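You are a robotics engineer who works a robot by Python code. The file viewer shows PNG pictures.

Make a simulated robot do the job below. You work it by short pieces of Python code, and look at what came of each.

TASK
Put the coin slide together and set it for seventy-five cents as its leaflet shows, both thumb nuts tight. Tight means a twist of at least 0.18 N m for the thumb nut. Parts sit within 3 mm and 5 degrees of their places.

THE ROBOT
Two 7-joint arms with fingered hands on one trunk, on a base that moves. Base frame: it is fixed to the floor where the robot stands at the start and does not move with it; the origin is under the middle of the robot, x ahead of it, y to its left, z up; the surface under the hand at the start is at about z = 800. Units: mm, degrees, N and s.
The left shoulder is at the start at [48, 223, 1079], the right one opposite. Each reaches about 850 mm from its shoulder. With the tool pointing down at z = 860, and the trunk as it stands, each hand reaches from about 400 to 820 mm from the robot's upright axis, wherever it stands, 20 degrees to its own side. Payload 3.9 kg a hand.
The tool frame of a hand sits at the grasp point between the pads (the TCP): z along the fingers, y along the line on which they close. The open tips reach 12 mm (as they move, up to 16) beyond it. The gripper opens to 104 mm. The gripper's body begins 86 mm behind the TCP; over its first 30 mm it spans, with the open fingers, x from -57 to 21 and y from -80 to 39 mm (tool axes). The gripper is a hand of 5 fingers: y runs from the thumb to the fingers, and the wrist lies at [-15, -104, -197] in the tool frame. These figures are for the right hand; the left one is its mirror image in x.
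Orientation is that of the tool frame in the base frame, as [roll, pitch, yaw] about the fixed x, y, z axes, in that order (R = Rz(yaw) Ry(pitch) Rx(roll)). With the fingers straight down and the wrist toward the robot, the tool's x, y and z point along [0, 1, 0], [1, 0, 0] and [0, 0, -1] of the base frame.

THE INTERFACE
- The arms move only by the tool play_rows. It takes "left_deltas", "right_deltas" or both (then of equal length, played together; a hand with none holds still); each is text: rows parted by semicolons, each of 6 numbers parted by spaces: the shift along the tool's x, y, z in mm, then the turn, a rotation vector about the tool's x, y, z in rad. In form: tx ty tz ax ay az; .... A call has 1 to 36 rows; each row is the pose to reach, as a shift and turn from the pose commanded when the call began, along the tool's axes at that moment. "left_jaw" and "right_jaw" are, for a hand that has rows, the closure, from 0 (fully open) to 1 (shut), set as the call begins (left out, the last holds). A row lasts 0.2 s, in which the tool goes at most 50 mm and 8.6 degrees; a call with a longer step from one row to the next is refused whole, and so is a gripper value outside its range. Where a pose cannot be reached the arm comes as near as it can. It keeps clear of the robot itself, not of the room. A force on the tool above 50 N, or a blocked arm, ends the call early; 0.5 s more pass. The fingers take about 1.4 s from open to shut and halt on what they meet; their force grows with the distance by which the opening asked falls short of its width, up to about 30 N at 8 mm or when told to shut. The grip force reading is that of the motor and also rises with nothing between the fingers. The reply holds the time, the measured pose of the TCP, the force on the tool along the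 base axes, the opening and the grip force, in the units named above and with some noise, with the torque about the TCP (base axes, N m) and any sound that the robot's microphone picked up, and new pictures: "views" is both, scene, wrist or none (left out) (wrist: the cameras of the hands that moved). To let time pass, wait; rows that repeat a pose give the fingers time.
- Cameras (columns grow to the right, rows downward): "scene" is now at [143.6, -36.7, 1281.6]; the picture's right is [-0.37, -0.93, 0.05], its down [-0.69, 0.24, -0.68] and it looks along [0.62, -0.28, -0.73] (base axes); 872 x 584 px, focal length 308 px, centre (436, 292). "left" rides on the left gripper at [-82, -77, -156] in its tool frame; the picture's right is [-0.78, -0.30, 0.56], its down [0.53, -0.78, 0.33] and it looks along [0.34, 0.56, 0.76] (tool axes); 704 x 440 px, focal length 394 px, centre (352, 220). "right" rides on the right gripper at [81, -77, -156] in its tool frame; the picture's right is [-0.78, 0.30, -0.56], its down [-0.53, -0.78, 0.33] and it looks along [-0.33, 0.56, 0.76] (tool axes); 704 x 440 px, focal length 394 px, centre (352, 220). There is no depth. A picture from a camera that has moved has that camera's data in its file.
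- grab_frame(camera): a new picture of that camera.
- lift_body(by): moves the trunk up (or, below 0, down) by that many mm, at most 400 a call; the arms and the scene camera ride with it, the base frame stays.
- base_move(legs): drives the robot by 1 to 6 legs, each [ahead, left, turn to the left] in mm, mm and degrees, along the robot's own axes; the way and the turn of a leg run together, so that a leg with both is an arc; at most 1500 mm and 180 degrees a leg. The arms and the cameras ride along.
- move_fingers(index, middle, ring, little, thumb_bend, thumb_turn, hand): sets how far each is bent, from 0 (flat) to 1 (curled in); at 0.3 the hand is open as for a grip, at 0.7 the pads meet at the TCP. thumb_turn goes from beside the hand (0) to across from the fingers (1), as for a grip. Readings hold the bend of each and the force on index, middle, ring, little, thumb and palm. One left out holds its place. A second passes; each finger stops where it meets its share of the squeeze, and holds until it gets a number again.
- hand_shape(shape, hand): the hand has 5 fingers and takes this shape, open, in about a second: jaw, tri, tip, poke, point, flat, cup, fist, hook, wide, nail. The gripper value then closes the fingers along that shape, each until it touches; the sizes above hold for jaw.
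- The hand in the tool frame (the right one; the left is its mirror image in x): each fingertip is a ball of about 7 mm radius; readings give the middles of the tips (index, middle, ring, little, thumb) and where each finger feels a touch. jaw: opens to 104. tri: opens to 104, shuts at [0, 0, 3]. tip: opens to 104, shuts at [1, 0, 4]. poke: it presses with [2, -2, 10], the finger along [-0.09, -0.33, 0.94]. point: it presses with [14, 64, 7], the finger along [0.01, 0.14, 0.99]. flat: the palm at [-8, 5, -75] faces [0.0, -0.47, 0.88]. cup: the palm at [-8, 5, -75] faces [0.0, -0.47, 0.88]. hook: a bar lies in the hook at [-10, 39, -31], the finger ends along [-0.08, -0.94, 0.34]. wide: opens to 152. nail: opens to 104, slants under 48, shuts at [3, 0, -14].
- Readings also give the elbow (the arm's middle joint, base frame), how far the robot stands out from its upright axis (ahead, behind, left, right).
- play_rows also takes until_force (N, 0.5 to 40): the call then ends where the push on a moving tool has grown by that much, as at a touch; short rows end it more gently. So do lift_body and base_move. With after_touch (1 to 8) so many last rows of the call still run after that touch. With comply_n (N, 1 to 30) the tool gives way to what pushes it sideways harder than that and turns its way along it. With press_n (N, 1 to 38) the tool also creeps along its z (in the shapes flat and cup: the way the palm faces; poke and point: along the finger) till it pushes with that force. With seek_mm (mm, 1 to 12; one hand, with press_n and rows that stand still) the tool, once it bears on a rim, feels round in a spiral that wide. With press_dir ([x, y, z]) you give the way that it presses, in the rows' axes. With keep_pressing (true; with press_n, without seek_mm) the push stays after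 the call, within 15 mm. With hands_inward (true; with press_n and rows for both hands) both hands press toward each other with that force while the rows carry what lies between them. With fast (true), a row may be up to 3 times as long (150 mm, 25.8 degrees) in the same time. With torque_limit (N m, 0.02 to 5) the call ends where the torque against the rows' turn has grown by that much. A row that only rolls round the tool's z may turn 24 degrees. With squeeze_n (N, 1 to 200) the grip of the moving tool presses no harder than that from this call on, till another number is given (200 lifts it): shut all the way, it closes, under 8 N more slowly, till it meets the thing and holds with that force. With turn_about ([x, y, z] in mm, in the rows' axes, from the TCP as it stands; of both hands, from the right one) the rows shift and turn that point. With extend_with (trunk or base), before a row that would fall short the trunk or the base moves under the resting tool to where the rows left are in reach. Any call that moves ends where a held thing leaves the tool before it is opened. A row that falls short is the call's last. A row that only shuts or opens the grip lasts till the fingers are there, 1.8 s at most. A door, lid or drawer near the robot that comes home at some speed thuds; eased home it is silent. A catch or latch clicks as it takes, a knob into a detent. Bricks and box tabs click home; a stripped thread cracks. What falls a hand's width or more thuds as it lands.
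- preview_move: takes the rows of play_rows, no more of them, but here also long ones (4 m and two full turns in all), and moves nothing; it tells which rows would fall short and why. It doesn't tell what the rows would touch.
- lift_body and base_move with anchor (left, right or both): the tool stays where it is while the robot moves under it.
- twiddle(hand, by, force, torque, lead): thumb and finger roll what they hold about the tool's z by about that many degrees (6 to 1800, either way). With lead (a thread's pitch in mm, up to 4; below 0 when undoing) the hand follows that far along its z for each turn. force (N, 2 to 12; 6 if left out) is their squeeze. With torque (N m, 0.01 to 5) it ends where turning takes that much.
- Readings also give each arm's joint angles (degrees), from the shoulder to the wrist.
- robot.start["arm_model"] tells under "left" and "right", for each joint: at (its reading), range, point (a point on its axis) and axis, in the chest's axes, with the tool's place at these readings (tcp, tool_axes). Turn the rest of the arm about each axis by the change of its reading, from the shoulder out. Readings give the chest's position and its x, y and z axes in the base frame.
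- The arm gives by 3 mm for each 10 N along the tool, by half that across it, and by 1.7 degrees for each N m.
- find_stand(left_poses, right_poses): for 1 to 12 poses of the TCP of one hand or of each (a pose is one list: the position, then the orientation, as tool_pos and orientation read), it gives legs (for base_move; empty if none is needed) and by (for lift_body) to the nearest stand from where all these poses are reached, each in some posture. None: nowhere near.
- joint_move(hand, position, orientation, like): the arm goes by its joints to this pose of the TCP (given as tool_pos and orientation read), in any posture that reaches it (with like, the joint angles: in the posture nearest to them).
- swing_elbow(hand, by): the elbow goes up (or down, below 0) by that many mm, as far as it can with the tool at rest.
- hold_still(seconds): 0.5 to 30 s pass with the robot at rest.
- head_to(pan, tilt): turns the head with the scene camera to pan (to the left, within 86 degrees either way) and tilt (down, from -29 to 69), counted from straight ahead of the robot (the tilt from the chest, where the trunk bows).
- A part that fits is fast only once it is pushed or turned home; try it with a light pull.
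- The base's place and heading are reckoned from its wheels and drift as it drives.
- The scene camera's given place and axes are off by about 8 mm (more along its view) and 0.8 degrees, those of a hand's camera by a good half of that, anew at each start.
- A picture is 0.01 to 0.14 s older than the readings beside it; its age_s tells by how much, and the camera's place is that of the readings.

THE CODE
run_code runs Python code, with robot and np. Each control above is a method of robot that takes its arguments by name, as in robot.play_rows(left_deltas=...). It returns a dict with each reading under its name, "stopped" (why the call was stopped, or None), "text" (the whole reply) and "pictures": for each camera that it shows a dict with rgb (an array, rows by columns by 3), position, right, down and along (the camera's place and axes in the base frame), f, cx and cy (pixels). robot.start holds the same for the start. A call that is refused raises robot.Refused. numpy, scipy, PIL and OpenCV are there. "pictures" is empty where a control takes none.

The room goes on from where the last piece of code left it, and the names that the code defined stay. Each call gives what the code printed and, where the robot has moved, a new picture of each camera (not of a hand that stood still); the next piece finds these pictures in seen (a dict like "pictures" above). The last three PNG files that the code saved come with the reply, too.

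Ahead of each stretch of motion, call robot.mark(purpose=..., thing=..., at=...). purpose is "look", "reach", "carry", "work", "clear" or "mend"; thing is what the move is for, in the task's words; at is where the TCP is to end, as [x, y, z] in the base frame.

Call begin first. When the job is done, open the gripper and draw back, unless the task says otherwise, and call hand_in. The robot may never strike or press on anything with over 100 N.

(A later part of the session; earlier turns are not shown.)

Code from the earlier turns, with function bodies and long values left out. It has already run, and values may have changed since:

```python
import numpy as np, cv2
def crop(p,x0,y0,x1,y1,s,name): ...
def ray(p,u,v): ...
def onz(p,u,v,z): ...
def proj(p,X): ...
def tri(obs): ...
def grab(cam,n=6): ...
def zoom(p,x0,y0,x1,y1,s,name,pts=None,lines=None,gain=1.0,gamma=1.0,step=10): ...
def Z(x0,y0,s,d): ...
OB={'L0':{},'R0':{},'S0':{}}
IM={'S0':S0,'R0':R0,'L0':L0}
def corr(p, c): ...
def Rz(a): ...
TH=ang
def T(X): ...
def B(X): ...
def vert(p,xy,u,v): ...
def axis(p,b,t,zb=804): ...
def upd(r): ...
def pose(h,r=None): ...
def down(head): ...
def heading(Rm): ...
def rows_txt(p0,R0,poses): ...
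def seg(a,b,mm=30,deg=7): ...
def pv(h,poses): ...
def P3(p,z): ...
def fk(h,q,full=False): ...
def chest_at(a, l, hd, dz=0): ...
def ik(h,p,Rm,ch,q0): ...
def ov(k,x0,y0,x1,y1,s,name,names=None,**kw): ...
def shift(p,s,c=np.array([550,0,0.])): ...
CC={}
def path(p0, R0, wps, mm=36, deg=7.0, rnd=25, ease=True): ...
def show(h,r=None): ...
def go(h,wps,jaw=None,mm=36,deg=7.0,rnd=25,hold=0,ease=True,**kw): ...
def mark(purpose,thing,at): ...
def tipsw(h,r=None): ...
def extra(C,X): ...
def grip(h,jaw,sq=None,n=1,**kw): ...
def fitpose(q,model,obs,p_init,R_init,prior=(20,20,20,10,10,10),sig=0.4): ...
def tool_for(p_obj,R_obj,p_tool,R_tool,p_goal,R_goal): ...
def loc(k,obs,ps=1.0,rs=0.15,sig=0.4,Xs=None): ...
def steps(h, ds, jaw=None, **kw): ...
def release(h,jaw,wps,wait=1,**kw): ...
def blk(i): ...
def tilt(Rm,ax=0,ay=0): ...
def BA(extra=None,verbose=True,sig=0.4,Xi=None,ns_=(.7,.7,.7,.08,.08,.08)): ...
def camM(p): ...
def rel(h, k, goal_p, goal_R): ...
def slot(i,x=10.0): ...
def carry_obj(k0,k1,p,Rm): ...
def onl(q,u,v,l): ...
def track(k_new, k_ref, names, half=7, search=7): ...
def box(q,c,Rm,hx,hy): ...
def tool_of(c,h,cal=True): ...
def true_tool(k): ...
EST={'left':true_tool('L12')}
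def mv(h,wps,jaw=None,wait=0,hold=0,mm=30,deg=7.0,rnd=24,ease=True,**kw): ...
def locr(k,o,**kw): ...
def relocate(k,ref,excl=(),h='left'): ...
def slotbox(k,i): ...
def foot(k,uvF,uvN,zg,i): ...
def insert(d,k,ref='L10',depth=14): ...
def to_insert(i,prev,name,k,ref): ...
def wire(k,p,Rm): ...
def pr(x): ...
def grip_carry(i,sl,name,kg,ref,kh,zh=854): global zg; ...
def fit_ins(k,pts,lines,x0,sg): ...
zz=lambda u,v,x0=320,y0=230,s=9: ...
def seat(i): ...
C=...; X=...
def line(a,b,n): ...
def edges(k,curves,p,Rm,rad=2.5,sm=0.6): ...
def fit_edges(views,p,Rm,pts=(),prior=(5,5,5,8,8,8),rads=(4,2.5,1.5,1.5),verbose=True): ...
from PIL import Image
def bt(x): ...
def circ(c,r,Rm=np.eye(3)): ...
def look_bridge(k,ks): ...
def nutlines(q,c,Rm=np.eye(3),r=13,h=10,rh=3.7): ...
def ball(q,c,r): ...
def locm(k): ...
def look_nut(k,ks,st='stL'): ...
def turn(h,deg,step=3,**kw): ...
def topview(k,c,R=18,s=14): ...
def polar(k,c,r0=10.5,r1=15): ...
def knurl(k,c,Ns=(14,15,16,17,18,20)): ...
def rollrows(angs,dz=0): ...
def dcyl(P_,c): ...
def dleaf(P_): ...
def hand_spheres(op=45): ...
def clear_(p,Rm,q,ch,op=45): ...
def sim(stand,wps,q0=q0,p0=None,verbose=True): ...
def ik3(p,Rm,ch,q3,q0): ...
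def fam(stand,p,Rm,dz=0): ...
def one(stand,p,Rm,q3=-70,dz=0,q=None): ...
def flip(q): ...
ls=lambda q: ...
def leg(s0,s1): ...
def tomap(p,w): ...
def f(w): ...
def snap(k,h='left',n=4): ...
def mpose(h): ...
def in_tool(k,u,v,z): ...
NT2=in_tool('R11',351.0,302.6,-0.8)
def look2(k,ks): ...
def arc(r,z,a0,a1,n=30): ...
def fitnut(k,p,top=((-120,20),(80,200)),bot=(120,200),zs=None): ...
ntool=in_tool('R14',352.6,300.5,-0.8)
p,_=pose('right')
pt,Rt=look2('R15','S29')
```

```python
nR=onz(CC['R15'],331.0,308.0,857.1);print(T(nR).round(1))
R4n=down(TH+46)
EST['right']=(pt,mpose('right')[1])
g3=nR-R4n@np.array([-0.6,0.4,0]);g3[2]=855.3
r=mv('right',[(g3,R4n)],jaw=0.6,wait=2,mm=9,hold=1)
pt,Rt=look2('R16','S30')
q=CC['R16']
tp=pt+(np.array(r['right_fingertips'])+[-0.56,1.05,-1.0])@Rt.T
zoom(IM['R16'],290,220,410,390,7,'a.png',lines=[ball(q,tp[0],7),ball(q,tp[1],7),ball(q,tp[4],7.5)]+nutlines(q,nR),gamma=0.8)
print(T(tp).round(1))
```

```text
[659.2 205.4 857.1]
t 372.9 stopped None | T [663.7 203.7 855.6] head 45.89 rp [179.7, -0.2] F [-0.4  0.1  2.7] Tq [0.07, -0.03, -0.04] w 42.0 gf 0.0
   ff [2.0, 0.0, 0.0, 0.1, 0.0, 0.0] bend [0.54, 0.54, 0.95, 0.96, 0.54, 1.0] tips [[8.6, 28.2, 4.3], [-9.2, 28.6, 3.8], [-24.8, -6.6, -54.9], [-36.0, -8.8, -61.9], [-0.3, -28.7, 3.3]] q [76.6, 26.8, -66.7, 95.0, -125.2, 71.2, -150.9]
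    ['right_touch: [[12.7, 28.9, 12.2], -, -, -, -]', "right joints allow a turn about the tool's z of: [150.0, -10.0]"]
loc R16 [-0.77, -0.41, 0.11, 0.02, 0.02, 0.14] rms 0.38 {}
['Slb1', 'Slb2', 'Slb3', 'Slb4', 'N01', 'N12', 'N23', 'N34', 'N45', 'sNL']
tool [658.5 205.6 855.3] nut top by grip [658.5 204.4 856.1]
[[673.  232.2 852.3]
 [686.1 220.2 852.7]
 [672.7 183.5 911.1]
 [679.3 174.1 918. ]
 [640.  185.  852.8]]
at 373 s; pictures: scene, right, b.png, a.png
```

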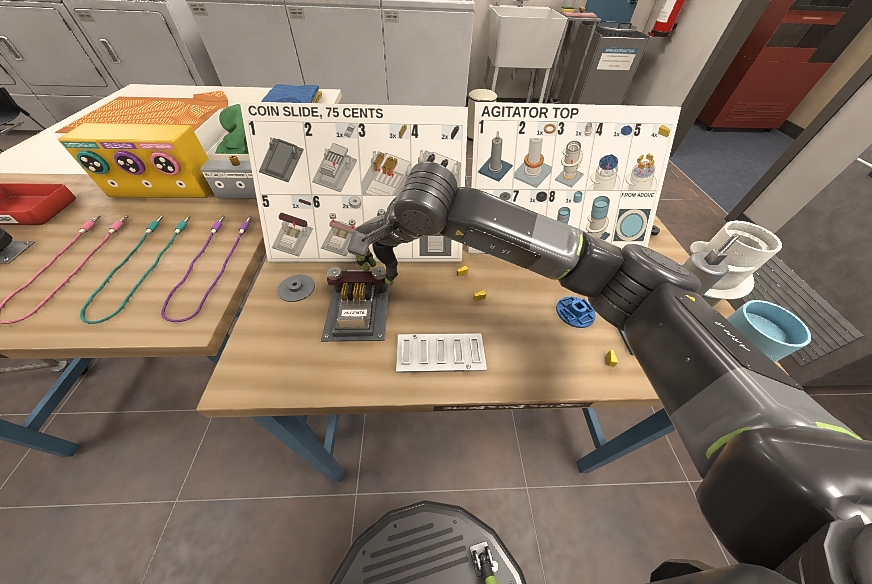

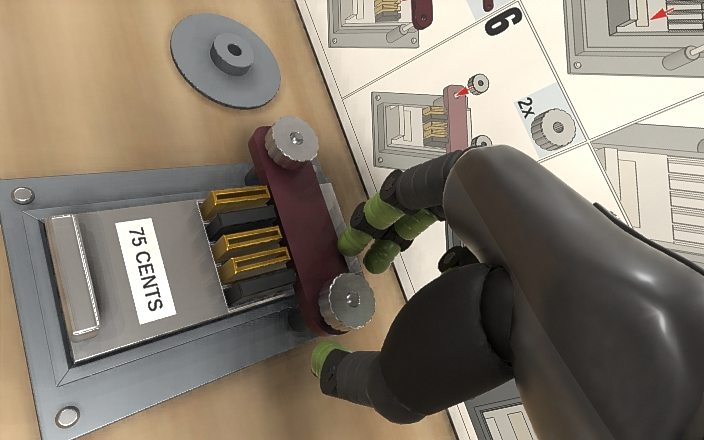

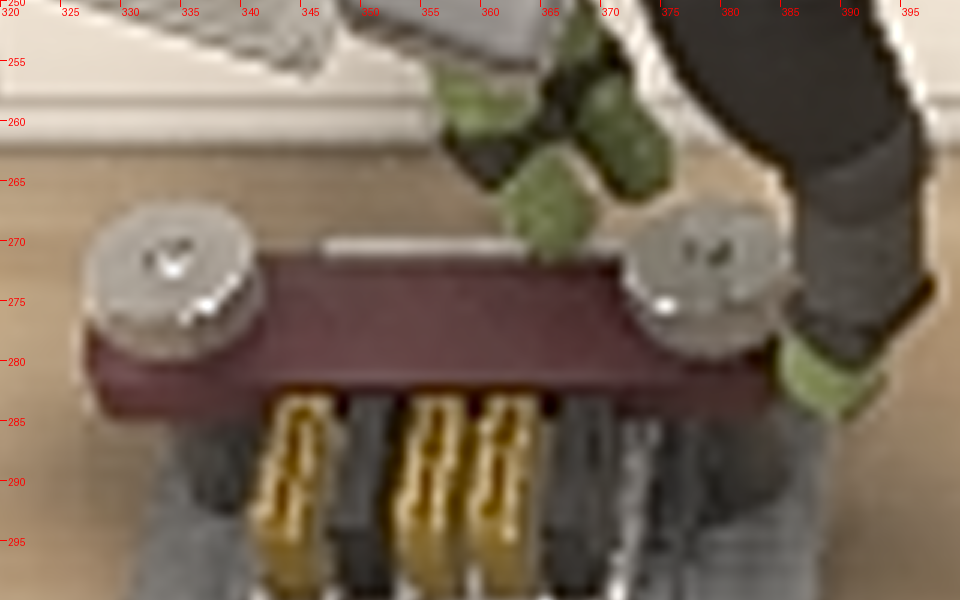

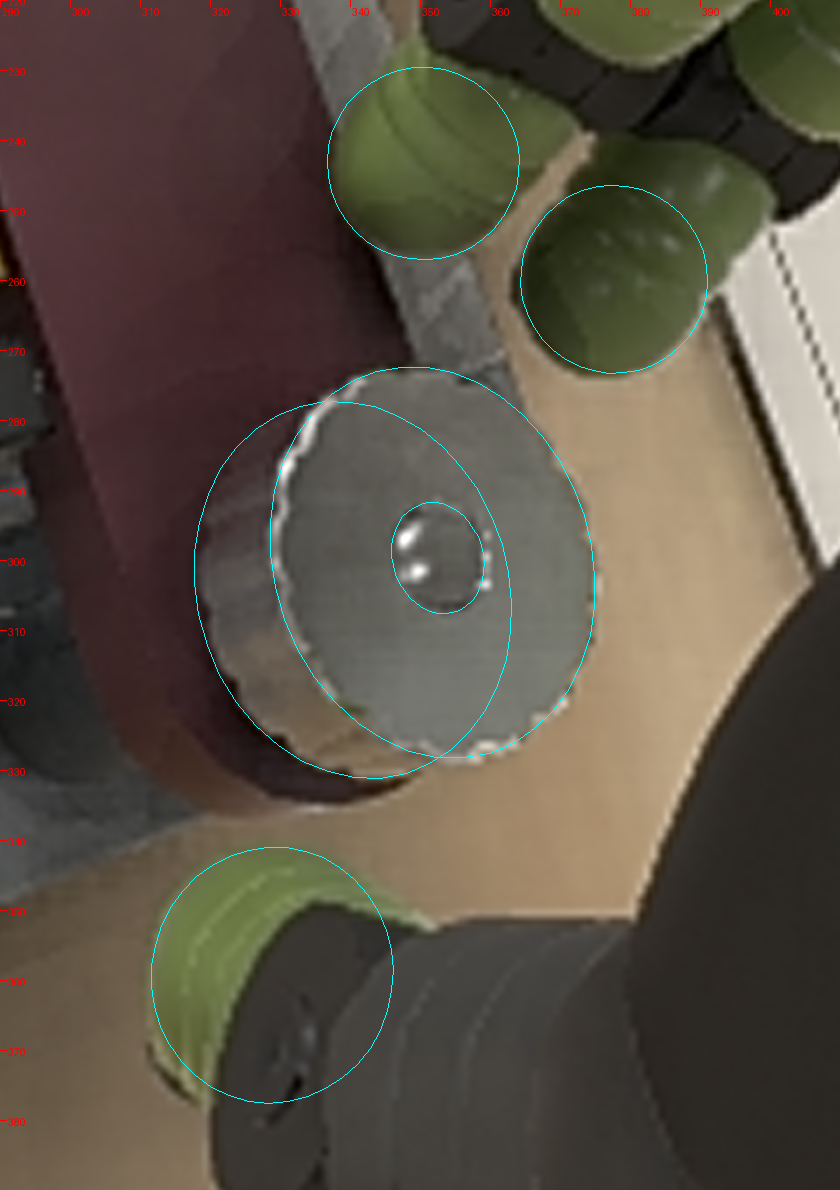

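```python
mark('work','thumb nut',pose('right')[0])
r=steps('right',[(0.2,0,1.4)]*5,jaw=1.0,squeeze_n=19)
r=turn('right',42,7,torque_limit=0.22)
snap('R17','right',2)
o=track('R17','R11',[n for n in OB['R11'] if n!='nutL']);locr('R17',o);print(list(o))
pt,Rt=true_tool('R17');print(T(pt).round(1))
zoom(IM['R17'],290,235,410,365,8,'a.png',lines=nutlines(CC['R17'],nR),gamma=0.8)
ims=[knurl(k,nR) for k in ('R15','R16','R17')];print([i[0][16] for i in ims])
Image.fromarray(np.vstack([cv2.resize(np.clip((i[1]-30)*1.6,0,255).astype(np.uint8),(1440,135)) for i in ims])).save('b.png')
```

```text
t 374.3 stopped None | T [665.8 203.2 856.8] head 45.89 rp [179.8, -0.1] F [-0.6  0.7  0.4] Tq [0.03, -0.01, 0.01] w 18.7 gf 19.0
   ff [4.6, 4.4, 0.1, 0.0, 8.9, 0.0] bend [0.64, 0.65, 0.96, 0.97, 0.61, 1.0] tips [[9.4, 14.3, 4.0], [-9.1, 12.9, 4.1], [-25.3, -7.4, -55.7], [-35.8, -8.0, -62.9], [0.0, -19.0, 3.1]] q [76.8, 26.7, -66.7, 94.9, -125.0, 71.4, -151.1]
    ['left_mean force: [0.0, 0.07, -0.02]', 'right_mean force: [0.02, 0.02, 0.33]', 'right_touch: [[6.8, 9.9, 4.1], [-6.4, 9.2, 3.9], -, -, [0.1, -13.6, 3.5]]', "right joints allow a turn about the tool's z of: [150.0, -10.0]"]
t 376.0 stopped None | T [665.4 202.5 857.1] head 3.79 rp [179.8, -0.4] F [-0.  -1.2  0.5] Tq [-0.02, -0.01, -0.01] w 15.6 gf 18.7
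   ff [9.4, 9.5, 0.0, 0.0, 18.3, 0.0] bend [0.65, 0.66, 1.0, 1.0, 0.62, 1.0] tips [[9.5, 12.5, 4.0], [-9.1, 12.9, 4.1], [-24.1, -4.1, -64.9], [-36.5, -6.1, -71.2], [-1.1, -17.7, 3.0]] q [77.9, 18.1, -70.0, 95.6, -144.3, 95.6, -106.3]
    ['right_touch: [[6.8, 10.0, 4.0], [-7.0, 8.4, 4.1], -, -, [-1.0, -13.9, 2.8]]', "right joints allow a turn about the tool's z of: [110.0, -60.0]"]
loc R17 [-0.3, -0.66, 0.15, 0.06, -0.02, 0.0] rms 0.26 {}
['Slb1', 'Slb4']
[658.7 205.9 855.3]
[(0.054, 4.7), (0.049, 2.7), (0.052, 8.6)]
at 376 s; pictures: scene, right, a.png, b.png
```

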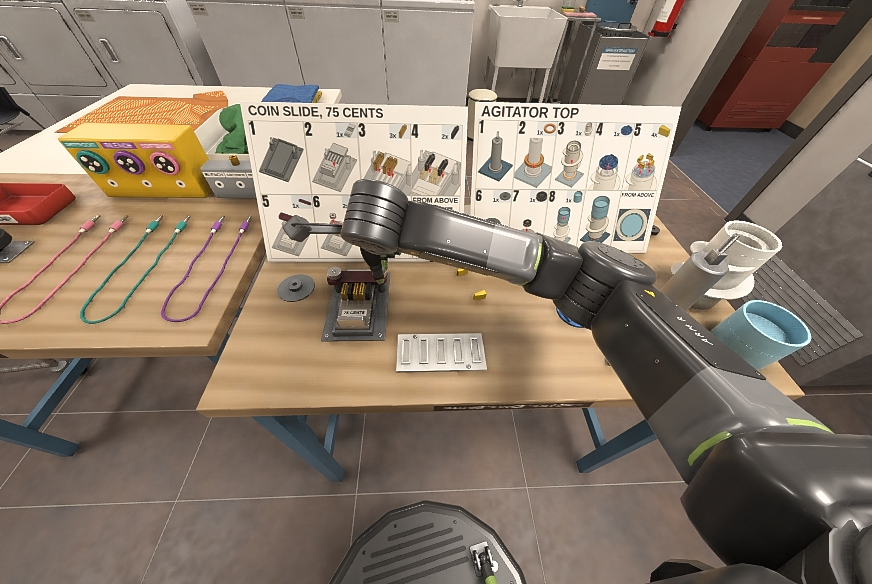

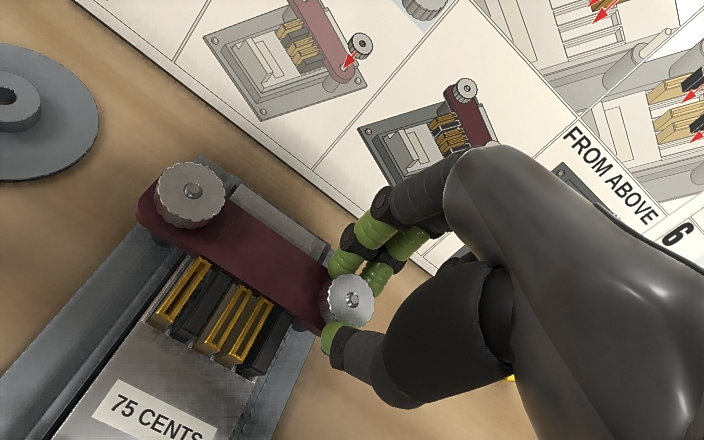

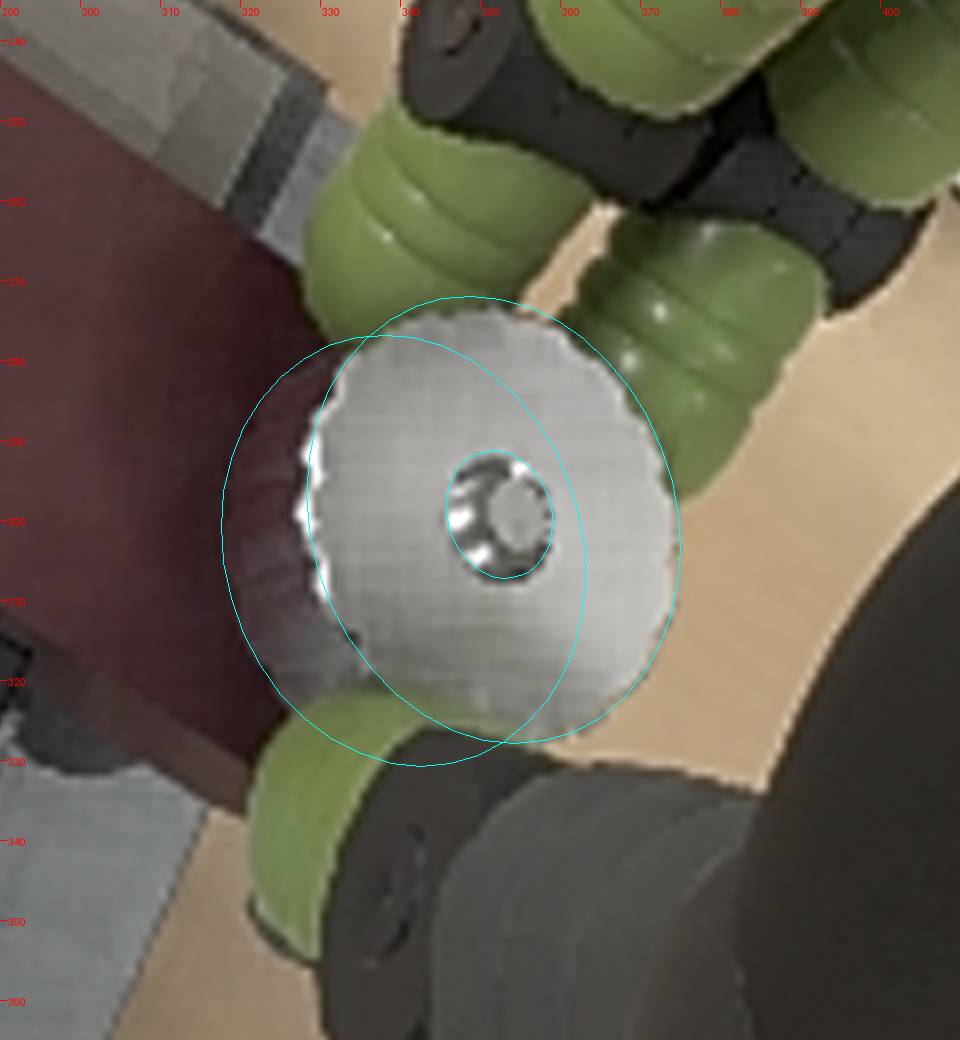

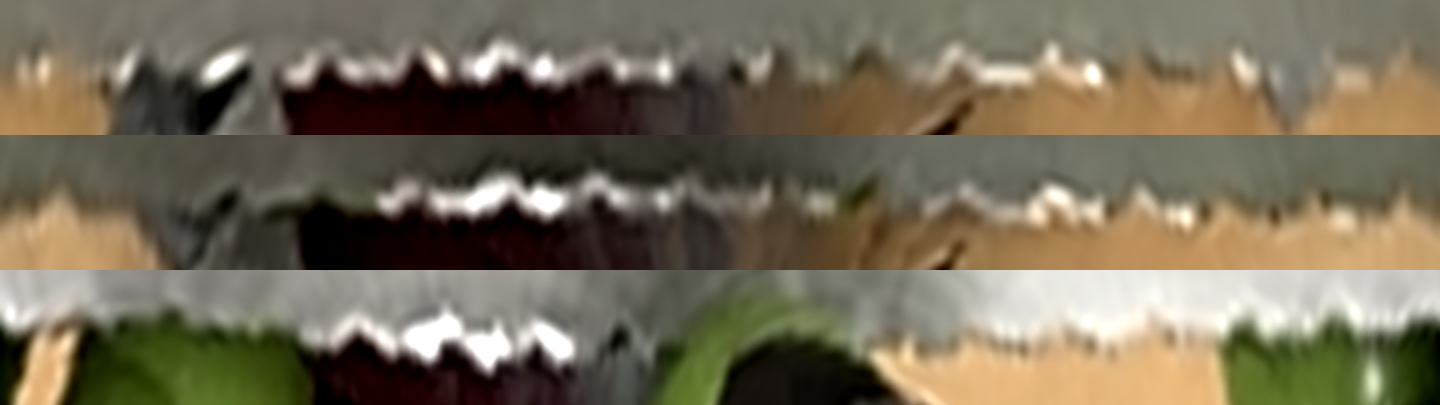

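```python
print(robot.preview_move(right_deltas=rollrows([15,30,45,60]))['text'])
r=turn('right',42,7,torque_limit=0.22);print(T(r['right_elbow']).round())
def look3(k,prev):
    snap(k,'right',2);CC[k]=corr(IM[k],C['right'])
    zoom(IM[k],290,235,410,365,8,'a.png',gamma=0.8)
look3('R18','R17')
```

```text
every row is in reach
right fingertips at the last pose, as now bent (base frame): [[700.0, -101.0, 852.0], [682.0, -104.0, 852.0], [664.0, -90.0, 921.0], [652.0, -90.0, 927.0], [685.0, -72.0, 853.0]]
t 377.5 stopped None | T [664.  201.4 855.9] head -37.91 rp [-179.9, 0.1] F [-2.7 -4.2  0.8] Tq [-0.03, -0.0, 0.03] w 15.5 gf 18.8
   ff [9.2, 10.5, 0.1, 0.0, 18.2, 0.0] bend [0.65, 0.66, 1.0, 1.0, 0.62, 1.0] tips [[9.5, 12.5, 4.0], [-9.1, 12.9, 4.1], [-24.1, -4.1, -64.9], [-36.5, -6.1, -71.2], [-1.1, -17.7, 3.0]] q [91.6, 7.1, -87.2, 79.3, -128.7, 109.3, -64.1]
    ['right_touch: [[7.0, 10.1, 4.0], [-7.0, 8.6, 3.8], -, -, [0.1, -13.4, 2.5]]', "right joints allow a turn about the tool's z of: [70.0, -100.0]"]
[ 519.  -44. 1049.]
at 377 s; pictures: scene, right, a.png
```

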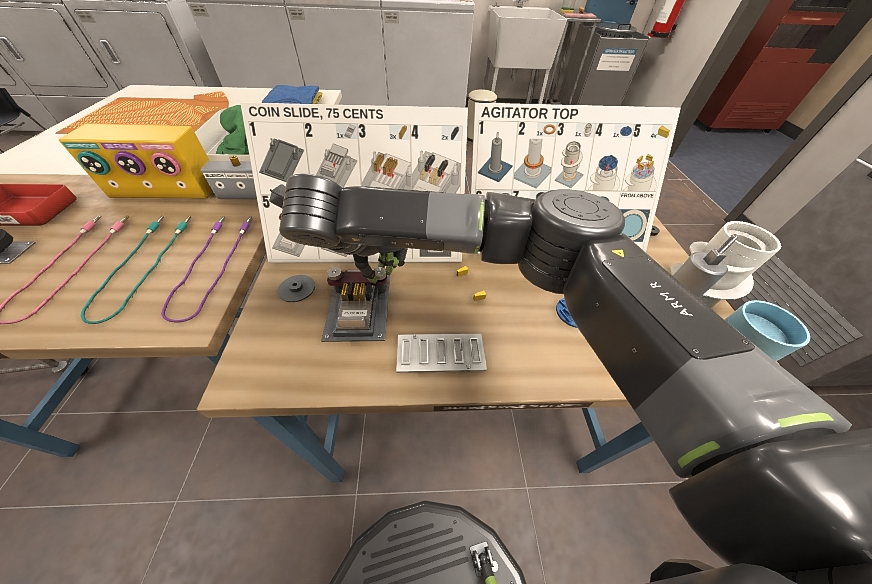

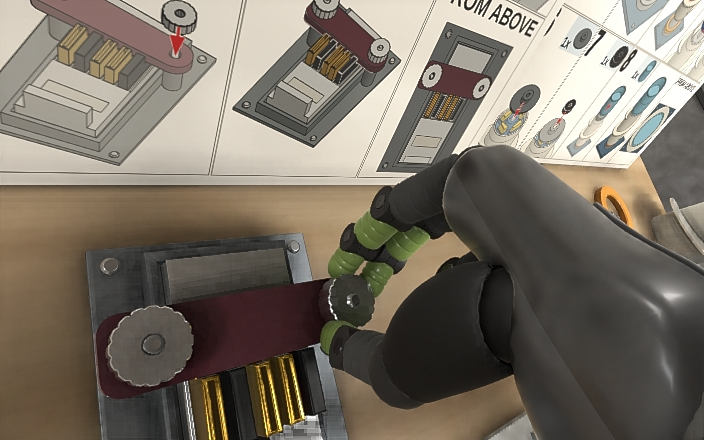

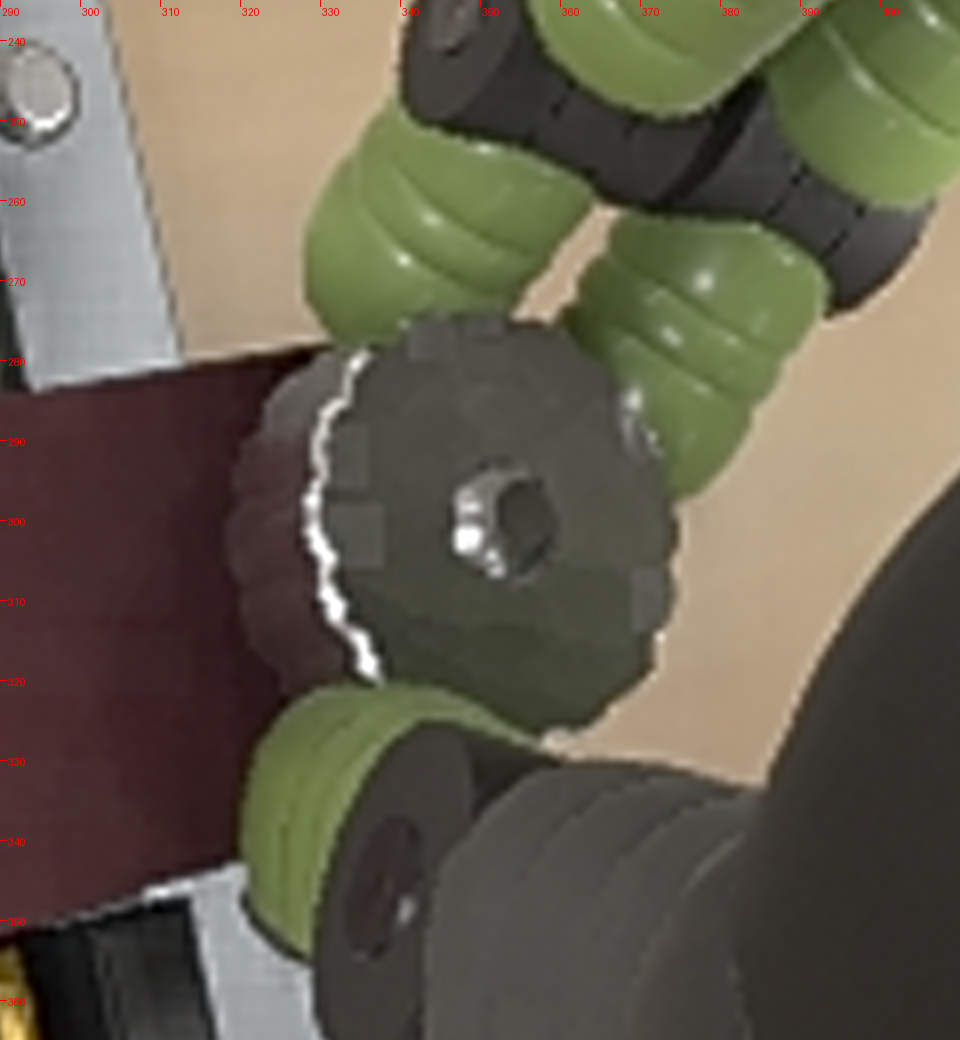

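```python
TA=[0.6,-1.4,0]
def back(deg,ta=None):
    kw={'turn_about':ta} if ta else {}
    r=upd(robot.play_rows(right_deltas=rollrows([0,0]+[-deg*f for f in (0.12,0.37,0.63,0.88,1.0)]),right_jaw=0.66,**kw));show('right');return r
def stroke(deg=84,lim=0.2):
    r=upd(robot.play_rows(right_deltas=rollrows([0]),right_jaw=1.0,squeeze_n=19));show('right')
    r=turn('right',deg,8.4,torque_limit=lim,turn_about=TA);return r
r=back(84)
r=stroke()
look3('R19','R18')
```

```text
t 381.2 stopped None | T [664.9 202.  855.8] head 45.69 rp [179.7, -0.3] F [-0.3 -0.  -0.6] Tq [0.0, 0.01, 0.0] w 35.8 gf 0.0
   ff [0.1, 0.0, 0.1, 0.1, 0.0, 0.0] bend [0.56, 0.56, 0.95, 0.96, 0.57, 1.0] tips [[8.2, 24.5, 3.0], [-9.2, 24.3, 4.1], [-24.7, -6.7, -55.6], [-36.0, -8.2, -61.9], [-0.1, -26.9, 3.1]] q [95.4, 30.1, -92.2, 95.3, -114.4, 55.8, -140.8]
    ["right joints allow a turn about the tool's z of: [150.0, -10.0]"]
t 383.0 stopped None | T [664.5 202.  855.7] head 45.69 rp [179.7, -0.3] F [-1.2 -2.5  0.5] Tq [-0.02, 0.01, 0.0] w 18.6 gf 19.3
   ff [7.7, 7.6, 0.0, 0.0, 16.7, 0.0] bend [0.64, 0.65, 0.99, 1.0, 0.62, 1.0] tips [[9.1, 15.4, 2.9], [-10.3, 14.7, 3.1], [-25.2, -7.3, -62.3], [-35.6, -8.6, -67.4], [0.4, -16.8, 2.8]] q [95.4, 30.0, -92.3, 95.3, -114.5, 55.8, -140.7]
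    ['left_mean force: [-0.06, 0.06, 0.09]', 'right_mean force: [-0.47, -0.82, 0.07]', 'right_touch: [[7.0, 11.9, 3.3], [-6.5, 10.6, 3.3], -, -, [-0.1, -12.0, 3.4]]', "right joints allow a turn about the tool's z of: [150.0, -10.0]"]
t 385.5 stopped None | T [662.9 202.  856.3] head -37.81 rp [-179.7, -0.3] F [-3.7  1.3  0.7] Tq [-0.01, -0.02, 0.04] w 16.5 gf 18.6
   ff [8.7, 5.6, 0.0, 0.0, 17.5, 0.0] bend [0.64, 0.66, 1.0, 1.0, 0.63, 1.0] tips [[9.1, 15.4, 2.9], [-10.5, 12.4, 3.3], [-25.1, -4.1, -65.2], [-37.2, -5.1, -71.8], [-1.6, -17.5, 2.6]] q [97.1, 7.6, -94.6, 80.4, -120.9, 104.6, -60.0]
    ['right_touch: [[7.9, 11.4, 2.9], [-5.4, 10.1, 3.2], -, -, [0.4, -12.4, 2.2]]', "right joints allow a turn about the tool's z of: [70.0, -100.0]"]
at 386 s; pictures: scene, a.png
```

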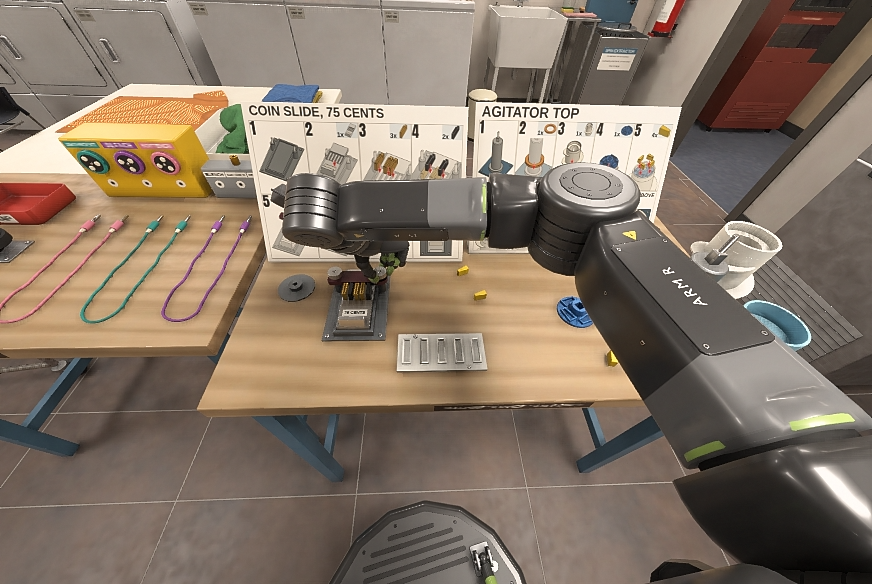

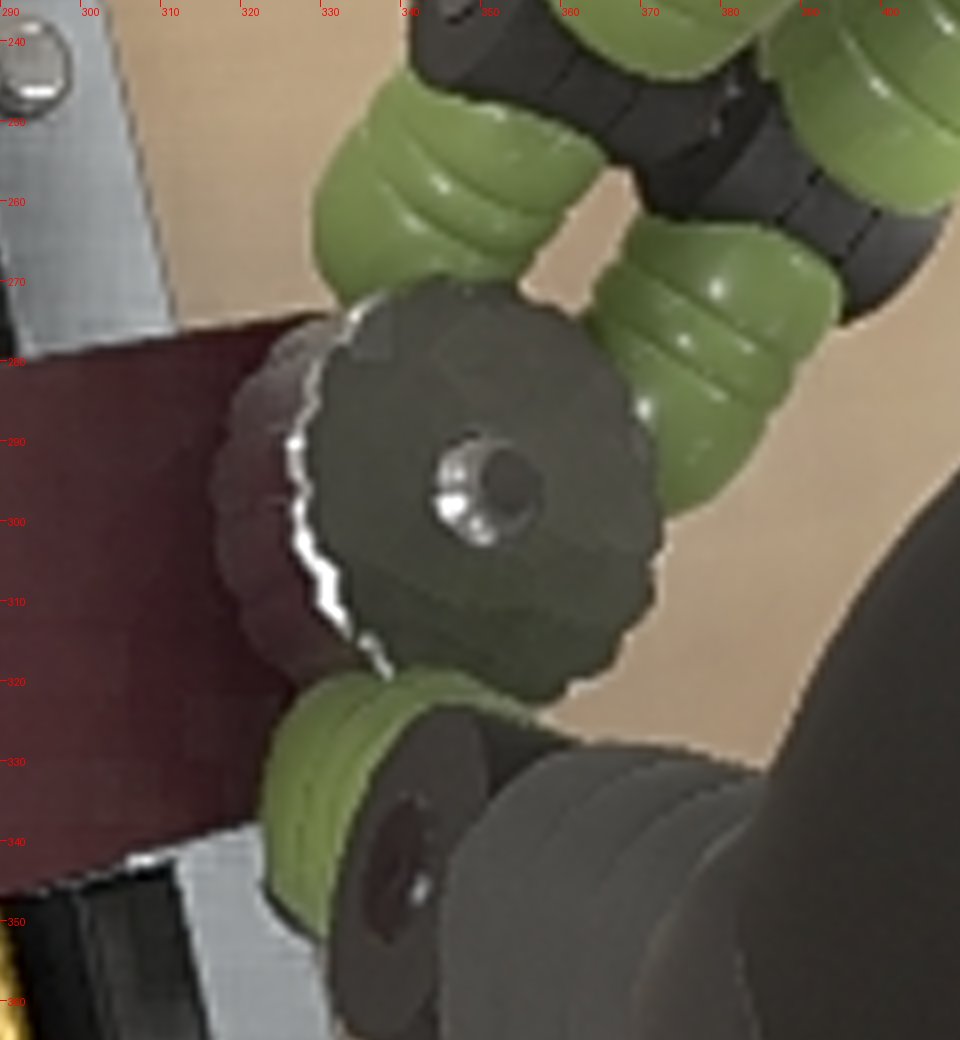

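```python
def stroke(deg=84,lim=0.2,ref=(665.6,203.1,856.5)):
    d=np.clip(0.7*(np.array(ref)-T(pose('right')[0])),-1.5,1.5)
    r=steps('right',[tuple(d)]*6,jaw=1.0,squeeze_n=19)
    r=turn('right',deg,8.4,torque_limit=lim,turn_about=TA);return r
r=back(84,TA)
r=stroke()
look3('R20','R19')
```

```text
t 388.3 stopped None | T [664.1 202.5 855.1] head 46.09 rp [179.8, -0.2] F [-0.3 -0.1 -0.4] Tq [-0.01, -0.0, 0.0] w 36.3 gf 0.0
   ff [0.0, 0.1, 0.0, 0.1, 0.0, 0.0] bend [0.57, 0.57, 0.95, 0.96, 0.56, 1.0] tips [[8.4, 24.5, 4.4], [-8.6, 25.1, 3.9], [-25.7, -6.3, -54.9], [-36.1, -8.3, -62.0], [-0.4, -26.0, 2.9]] q [98.7, 29.7, -96.8, 95.1, -112.3, 53.0, -139.8]
    ["right joints allow a turn about the tool's z of: [150.0, -10.0]"]
t 390.1 stopped None | T [666.1 201.4 857.2] head 45.79 rp [179.8, -0.4] F [ 0.3 -0.7  0. ] Tq [0.05, -0.02, -0.04] w 17.5 gf 12.8
   ff [6.4, 4.6, 0.0, 0.0, 10.8, 0.1] bend [0.63, 0.66, 0.98, 0.99, 0.62, 1.0] tips [[9.0, 15.7, 4.1], [-9.2, 12.4, 2.8], [-25.0, -6.8, -59.6], [-35.8, -7.8, -66.0], [-0.8, -19.5, 3.2]] q [98.7, 29.7, -96.7, 94.9, -112.3, 53.0, -139.8]
    ['left_mean force: [-0.02, -0.21, 0.1]', 'right_mean force: [0.15, 0.02, 0.23]', 'right_touch: [[5.9, 10.9, 4.2], [-5.6, 9.1, 3.6], -, -, [1.1, -14.2, 2.5]]', "right joints allow a turn about the tool's z of: [150.0, -10.0]"]
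t 393.3 stopped stopped in row 9 (right hand): the torque grew by the amount asked; the commanded pose is now the measured one | T [662.7 194.9 857.2] head -21.51 rp [-180.0, 0.3] F [-6.9 -5.   0.8] Tq [-0.0, -0.02, 0.14] w 15.3 gf 19.0
   ff [11.5, 0.6, 0.0, 0.1, 19.2, 0.0] bend [0.64, 0.71, 1.0, 1.0, 0.62, 1.0] tips [[8.1, 14.7, 3.8], [-9.6, 6.5, 1.3], [-25.1, -3.9, -65.6], [-37.4, -4.5, -71.6], [-0.6, -16.9, 2.1]] q [98.6, 12.9, -96.6, 88.2, -123.4, 96.2, -71.3]
    ['right_touch: [[9.2, 10.5, 3.7], [-3.3, 3.6, 1.5], -, -, [2.2, -12.8, 1.9]]', "right joints allow a turn about the tool's z of: [80.0, -80.0]", 'stopped in row 9 (right hand): the torque grew by the amount asked; the commanded pose is now the measured one']
at 393 s; pictures: scene, right, a.png
```

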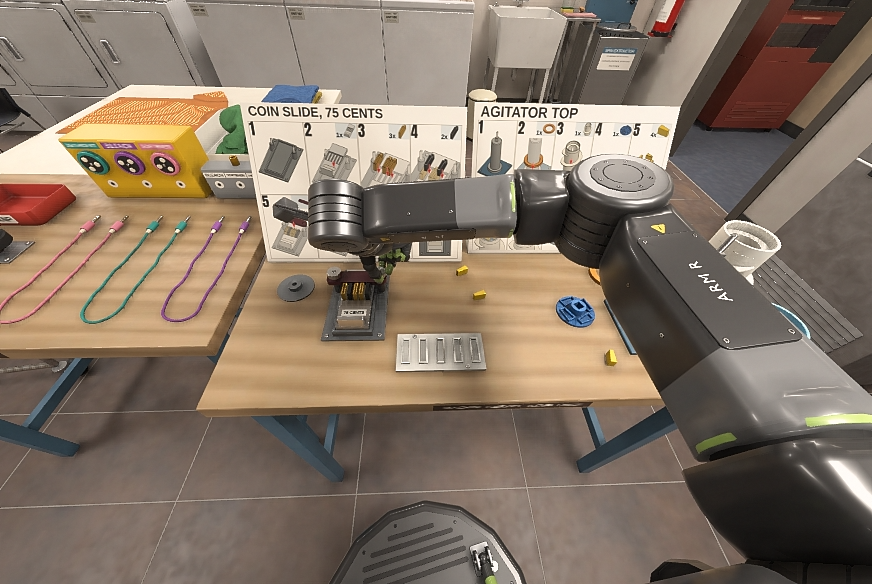

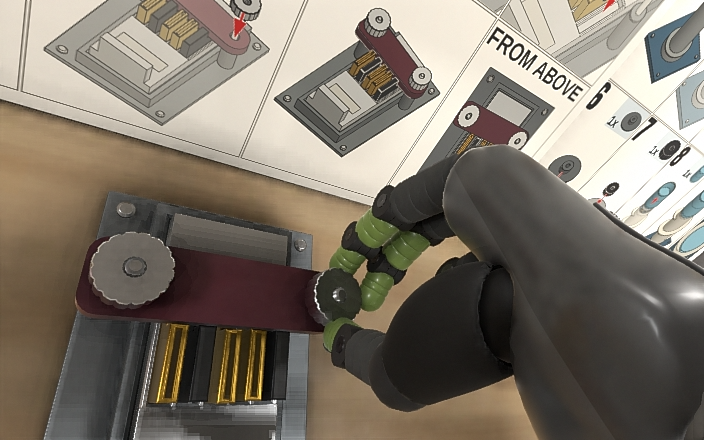

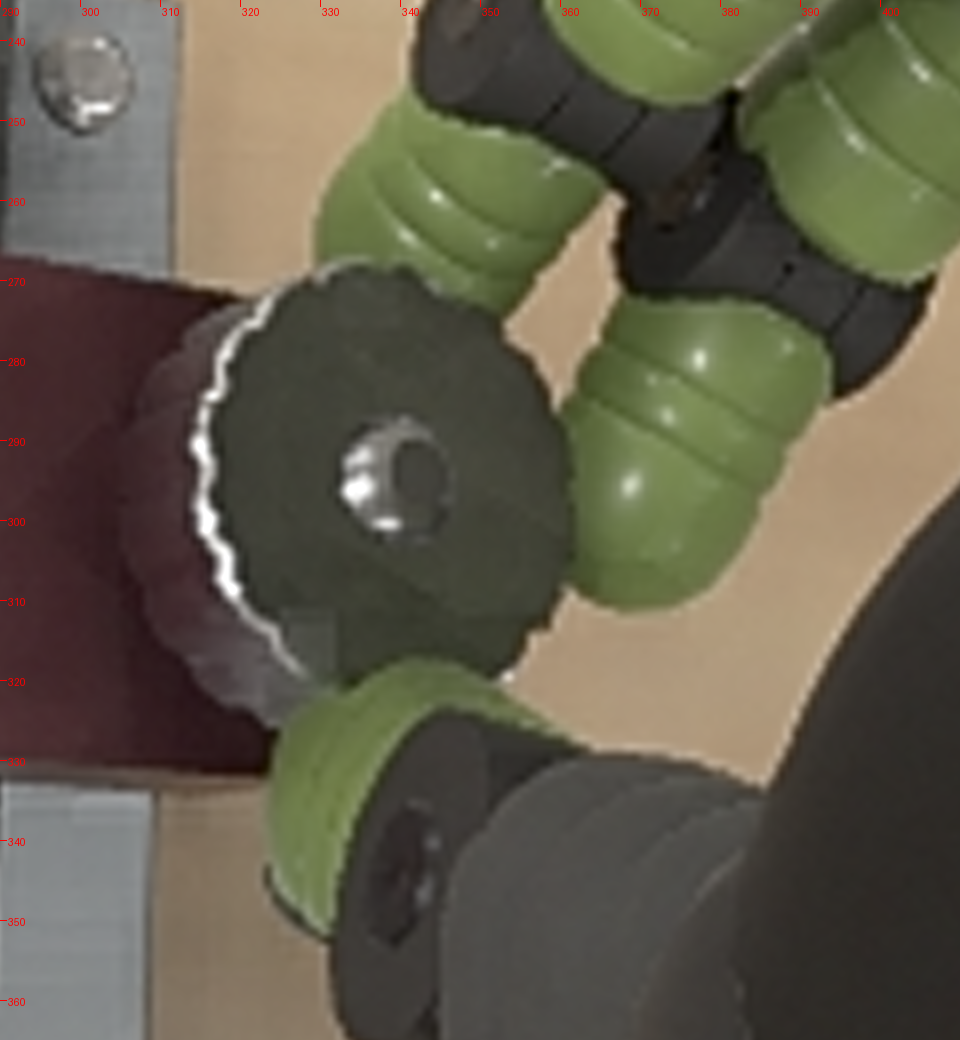

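```python
r=grip('right',0.6,n=1)
p,Rm=pose('right');EST['right']=(p,Rm)
r=mv('right',[(B([665.8,203.2,856.6]),down(TH+25))],deg=8.4)
snap('R21','right',4)
o=track('R21','R11',[n for n in OB['R11'] if n!='nutL']);locr('R21',o);print(list(o))
pt,Rt=true_tool('R21');print(T(pt).round(1))
q=CC['R21']
tp=pt+(np.array(r['right_fingertips'])+[-0.56,1.05,-1.0])@Rt.T
zoom(IM['R21'],290,220,410,390,7,'a.png',lines=[ball(q,tp[0],7),ball(q,tp[1],7),ball(q,tp[4],7.5)]+nutlines(q,nR),gamma=0.8)
print((Rt.T@(nR-pt)).round(1))
```

```text
t 395.4 stopped None | T [663.5 196.5 855.7] head -21.51 rp [-180.0, 0.3] F [-0.2 -0.5 -0.3] Tq [0.02, -0.0, -0.02] w 41.2 gf 0.0
   ff [0.0, 0.1, 0.0, 0.0, 0.1, 0.0] bend [0.54, 0.54, 0.95, 0.96, 0.55, 1.0] tips [[8.7, 27.7, 4.9], [-8.6, 28.5, 4.2], [-25.0, -6.6, -56.1], [-36.1, -7.3, -62.2], [0.4, -28.8, 3.9]] q [98.6, 13.0, -96.7, 88.3, -123.4, 96.2, -71.3]
    ['left_mean force: [-0.07, 0.09, -0.17]', 'right_mean force: [-1.83, -0.6, 0.29]', "right joints allow a turn about the tool's z of: [90.0, -80.0]"]
t 397.1 stopped None | T [666.5 205.6 856. ] head 25.09 rp [179.8, 0.0] F [ 0.5  0.3 -0.3] Tq [-0.0, -0.02, 0.03] w 41.3 gf 0.1
   ff [0.0, 0.1, 0.0, 0.1, 0.1, 0.0] bend [0.54, 0.54, 0.95, 0.96, 0.55, 1.0] tips [[8.7, 27.7, 4.9], [-8.6, 28.5, 4.2], [-25.0, -6.6, -56.1], [-36.1, -7.3, -62.2], [0.4, -28.8, 3.9]] q [99.3, 25.3, -97.3, 96.6, -123.2, 65.8, -112.4]
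    ["right joints allow a turn about the tool's z of: [130.0, -40.0]"]
loc R21 [0.83, -1.16, 0.07, 0.01, 0.1, 0.14] rms 0.36 {}
['Slb1', 'Slb2', 'Slb3', 'Slb4', 'N12', 'N23', 'N34', 'N45']
[660.3 208.8 858.1]
[-2.6 -2.4  1. ]
at 397 s; pictures: scene, right, a.png
```

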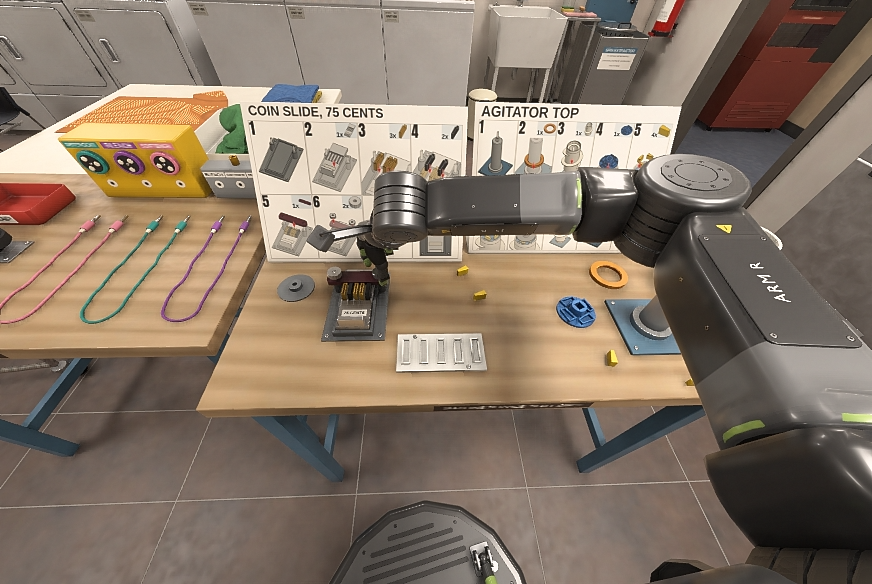

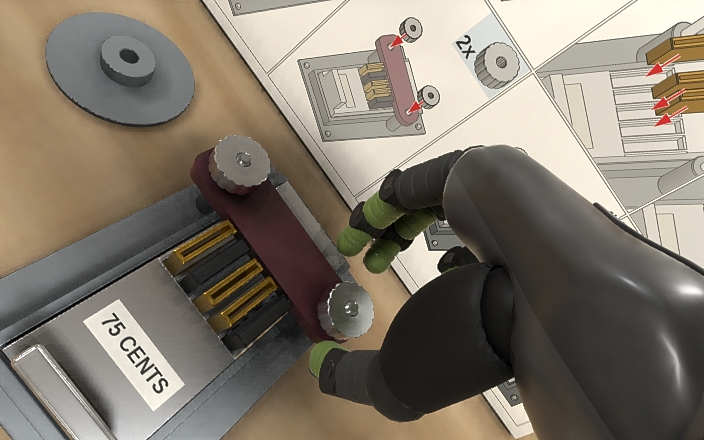

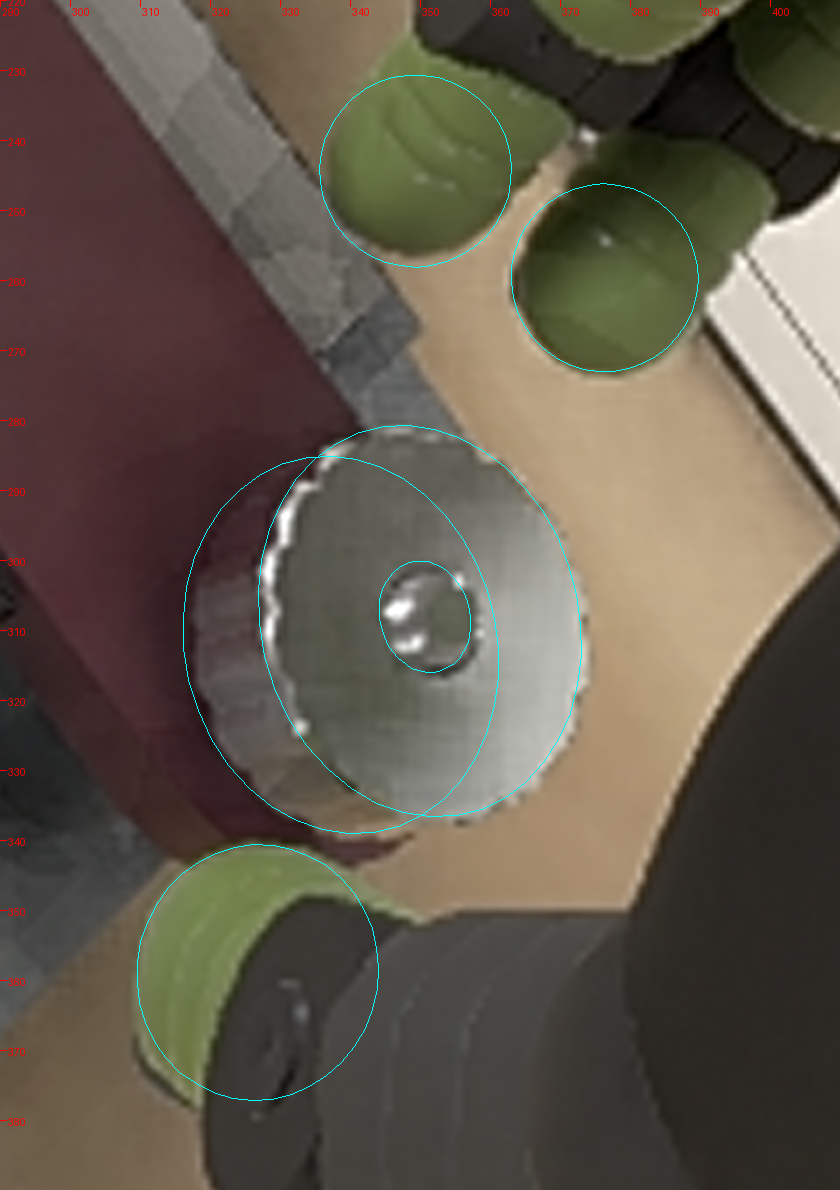

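```python
d=in_tool('R21',351.7,308.7,0.0)-in_tool('R21',352.6,299.7,-0.8)+[0.3,0,0];print(d.round(2))
k0=knurl('R21',onz(CC['R21'],351.7,308.7,857));print(k0[0][16])
r=upd(robot.play_rows(right_deltas='; '.join(['%.2f %.2f %.2f 0 0 0'%tuple(d)]*2)))
r=grip('right',1.0,sq=19,n=1)
snap('R22','right',1);CC['R22']=corr(IM['R22'],C['right'])
zoom(IM['R22'],290,235,410,365,8,'a.png',gamma=0.8)
```

```text
[-1.2 -3.8  0.8]
(0.06, -6.6)
t 399.2 stopped None | T [664.8 204.5 856.2] head 24.99 rp [179.8, -0.1] F [-0.3  0.5 -0.2] Tq [-0.02, -0.03, 0.04] w 18.6 gf 13.5
   ff [3.4, 2.1, 0.1, 0.1, 4.7, 0.0] bend [0.64, 0.64, 0.96, 0.97, 0.6, 1.0] tips [[9.1, 13.7, 4.1], [-9.0, 15.1, 3.8], [-25.0, -6.6, -56.1], [-36.8, -8.2, -63.2], [0.7, -20.9, 3.4]] q [99.2, 25.7, -97.4, 97.3, -123.5, 65.9, -111.9]
    ['left_mean force: [-0.09, -0.2, -0.34]', 'right_mean force: [0.02, -0.11, 0.2]', 'right_touch: [[5.4, 10.0, 3.7], [-6.0, 9.7, 3.8], -, -, [-0.4, -15.1, 2.0]]', "right joints allow a turn about the tool's z of: [130.0, -40.0]"]
at 399 s; pictures: scene, right, a.png
```

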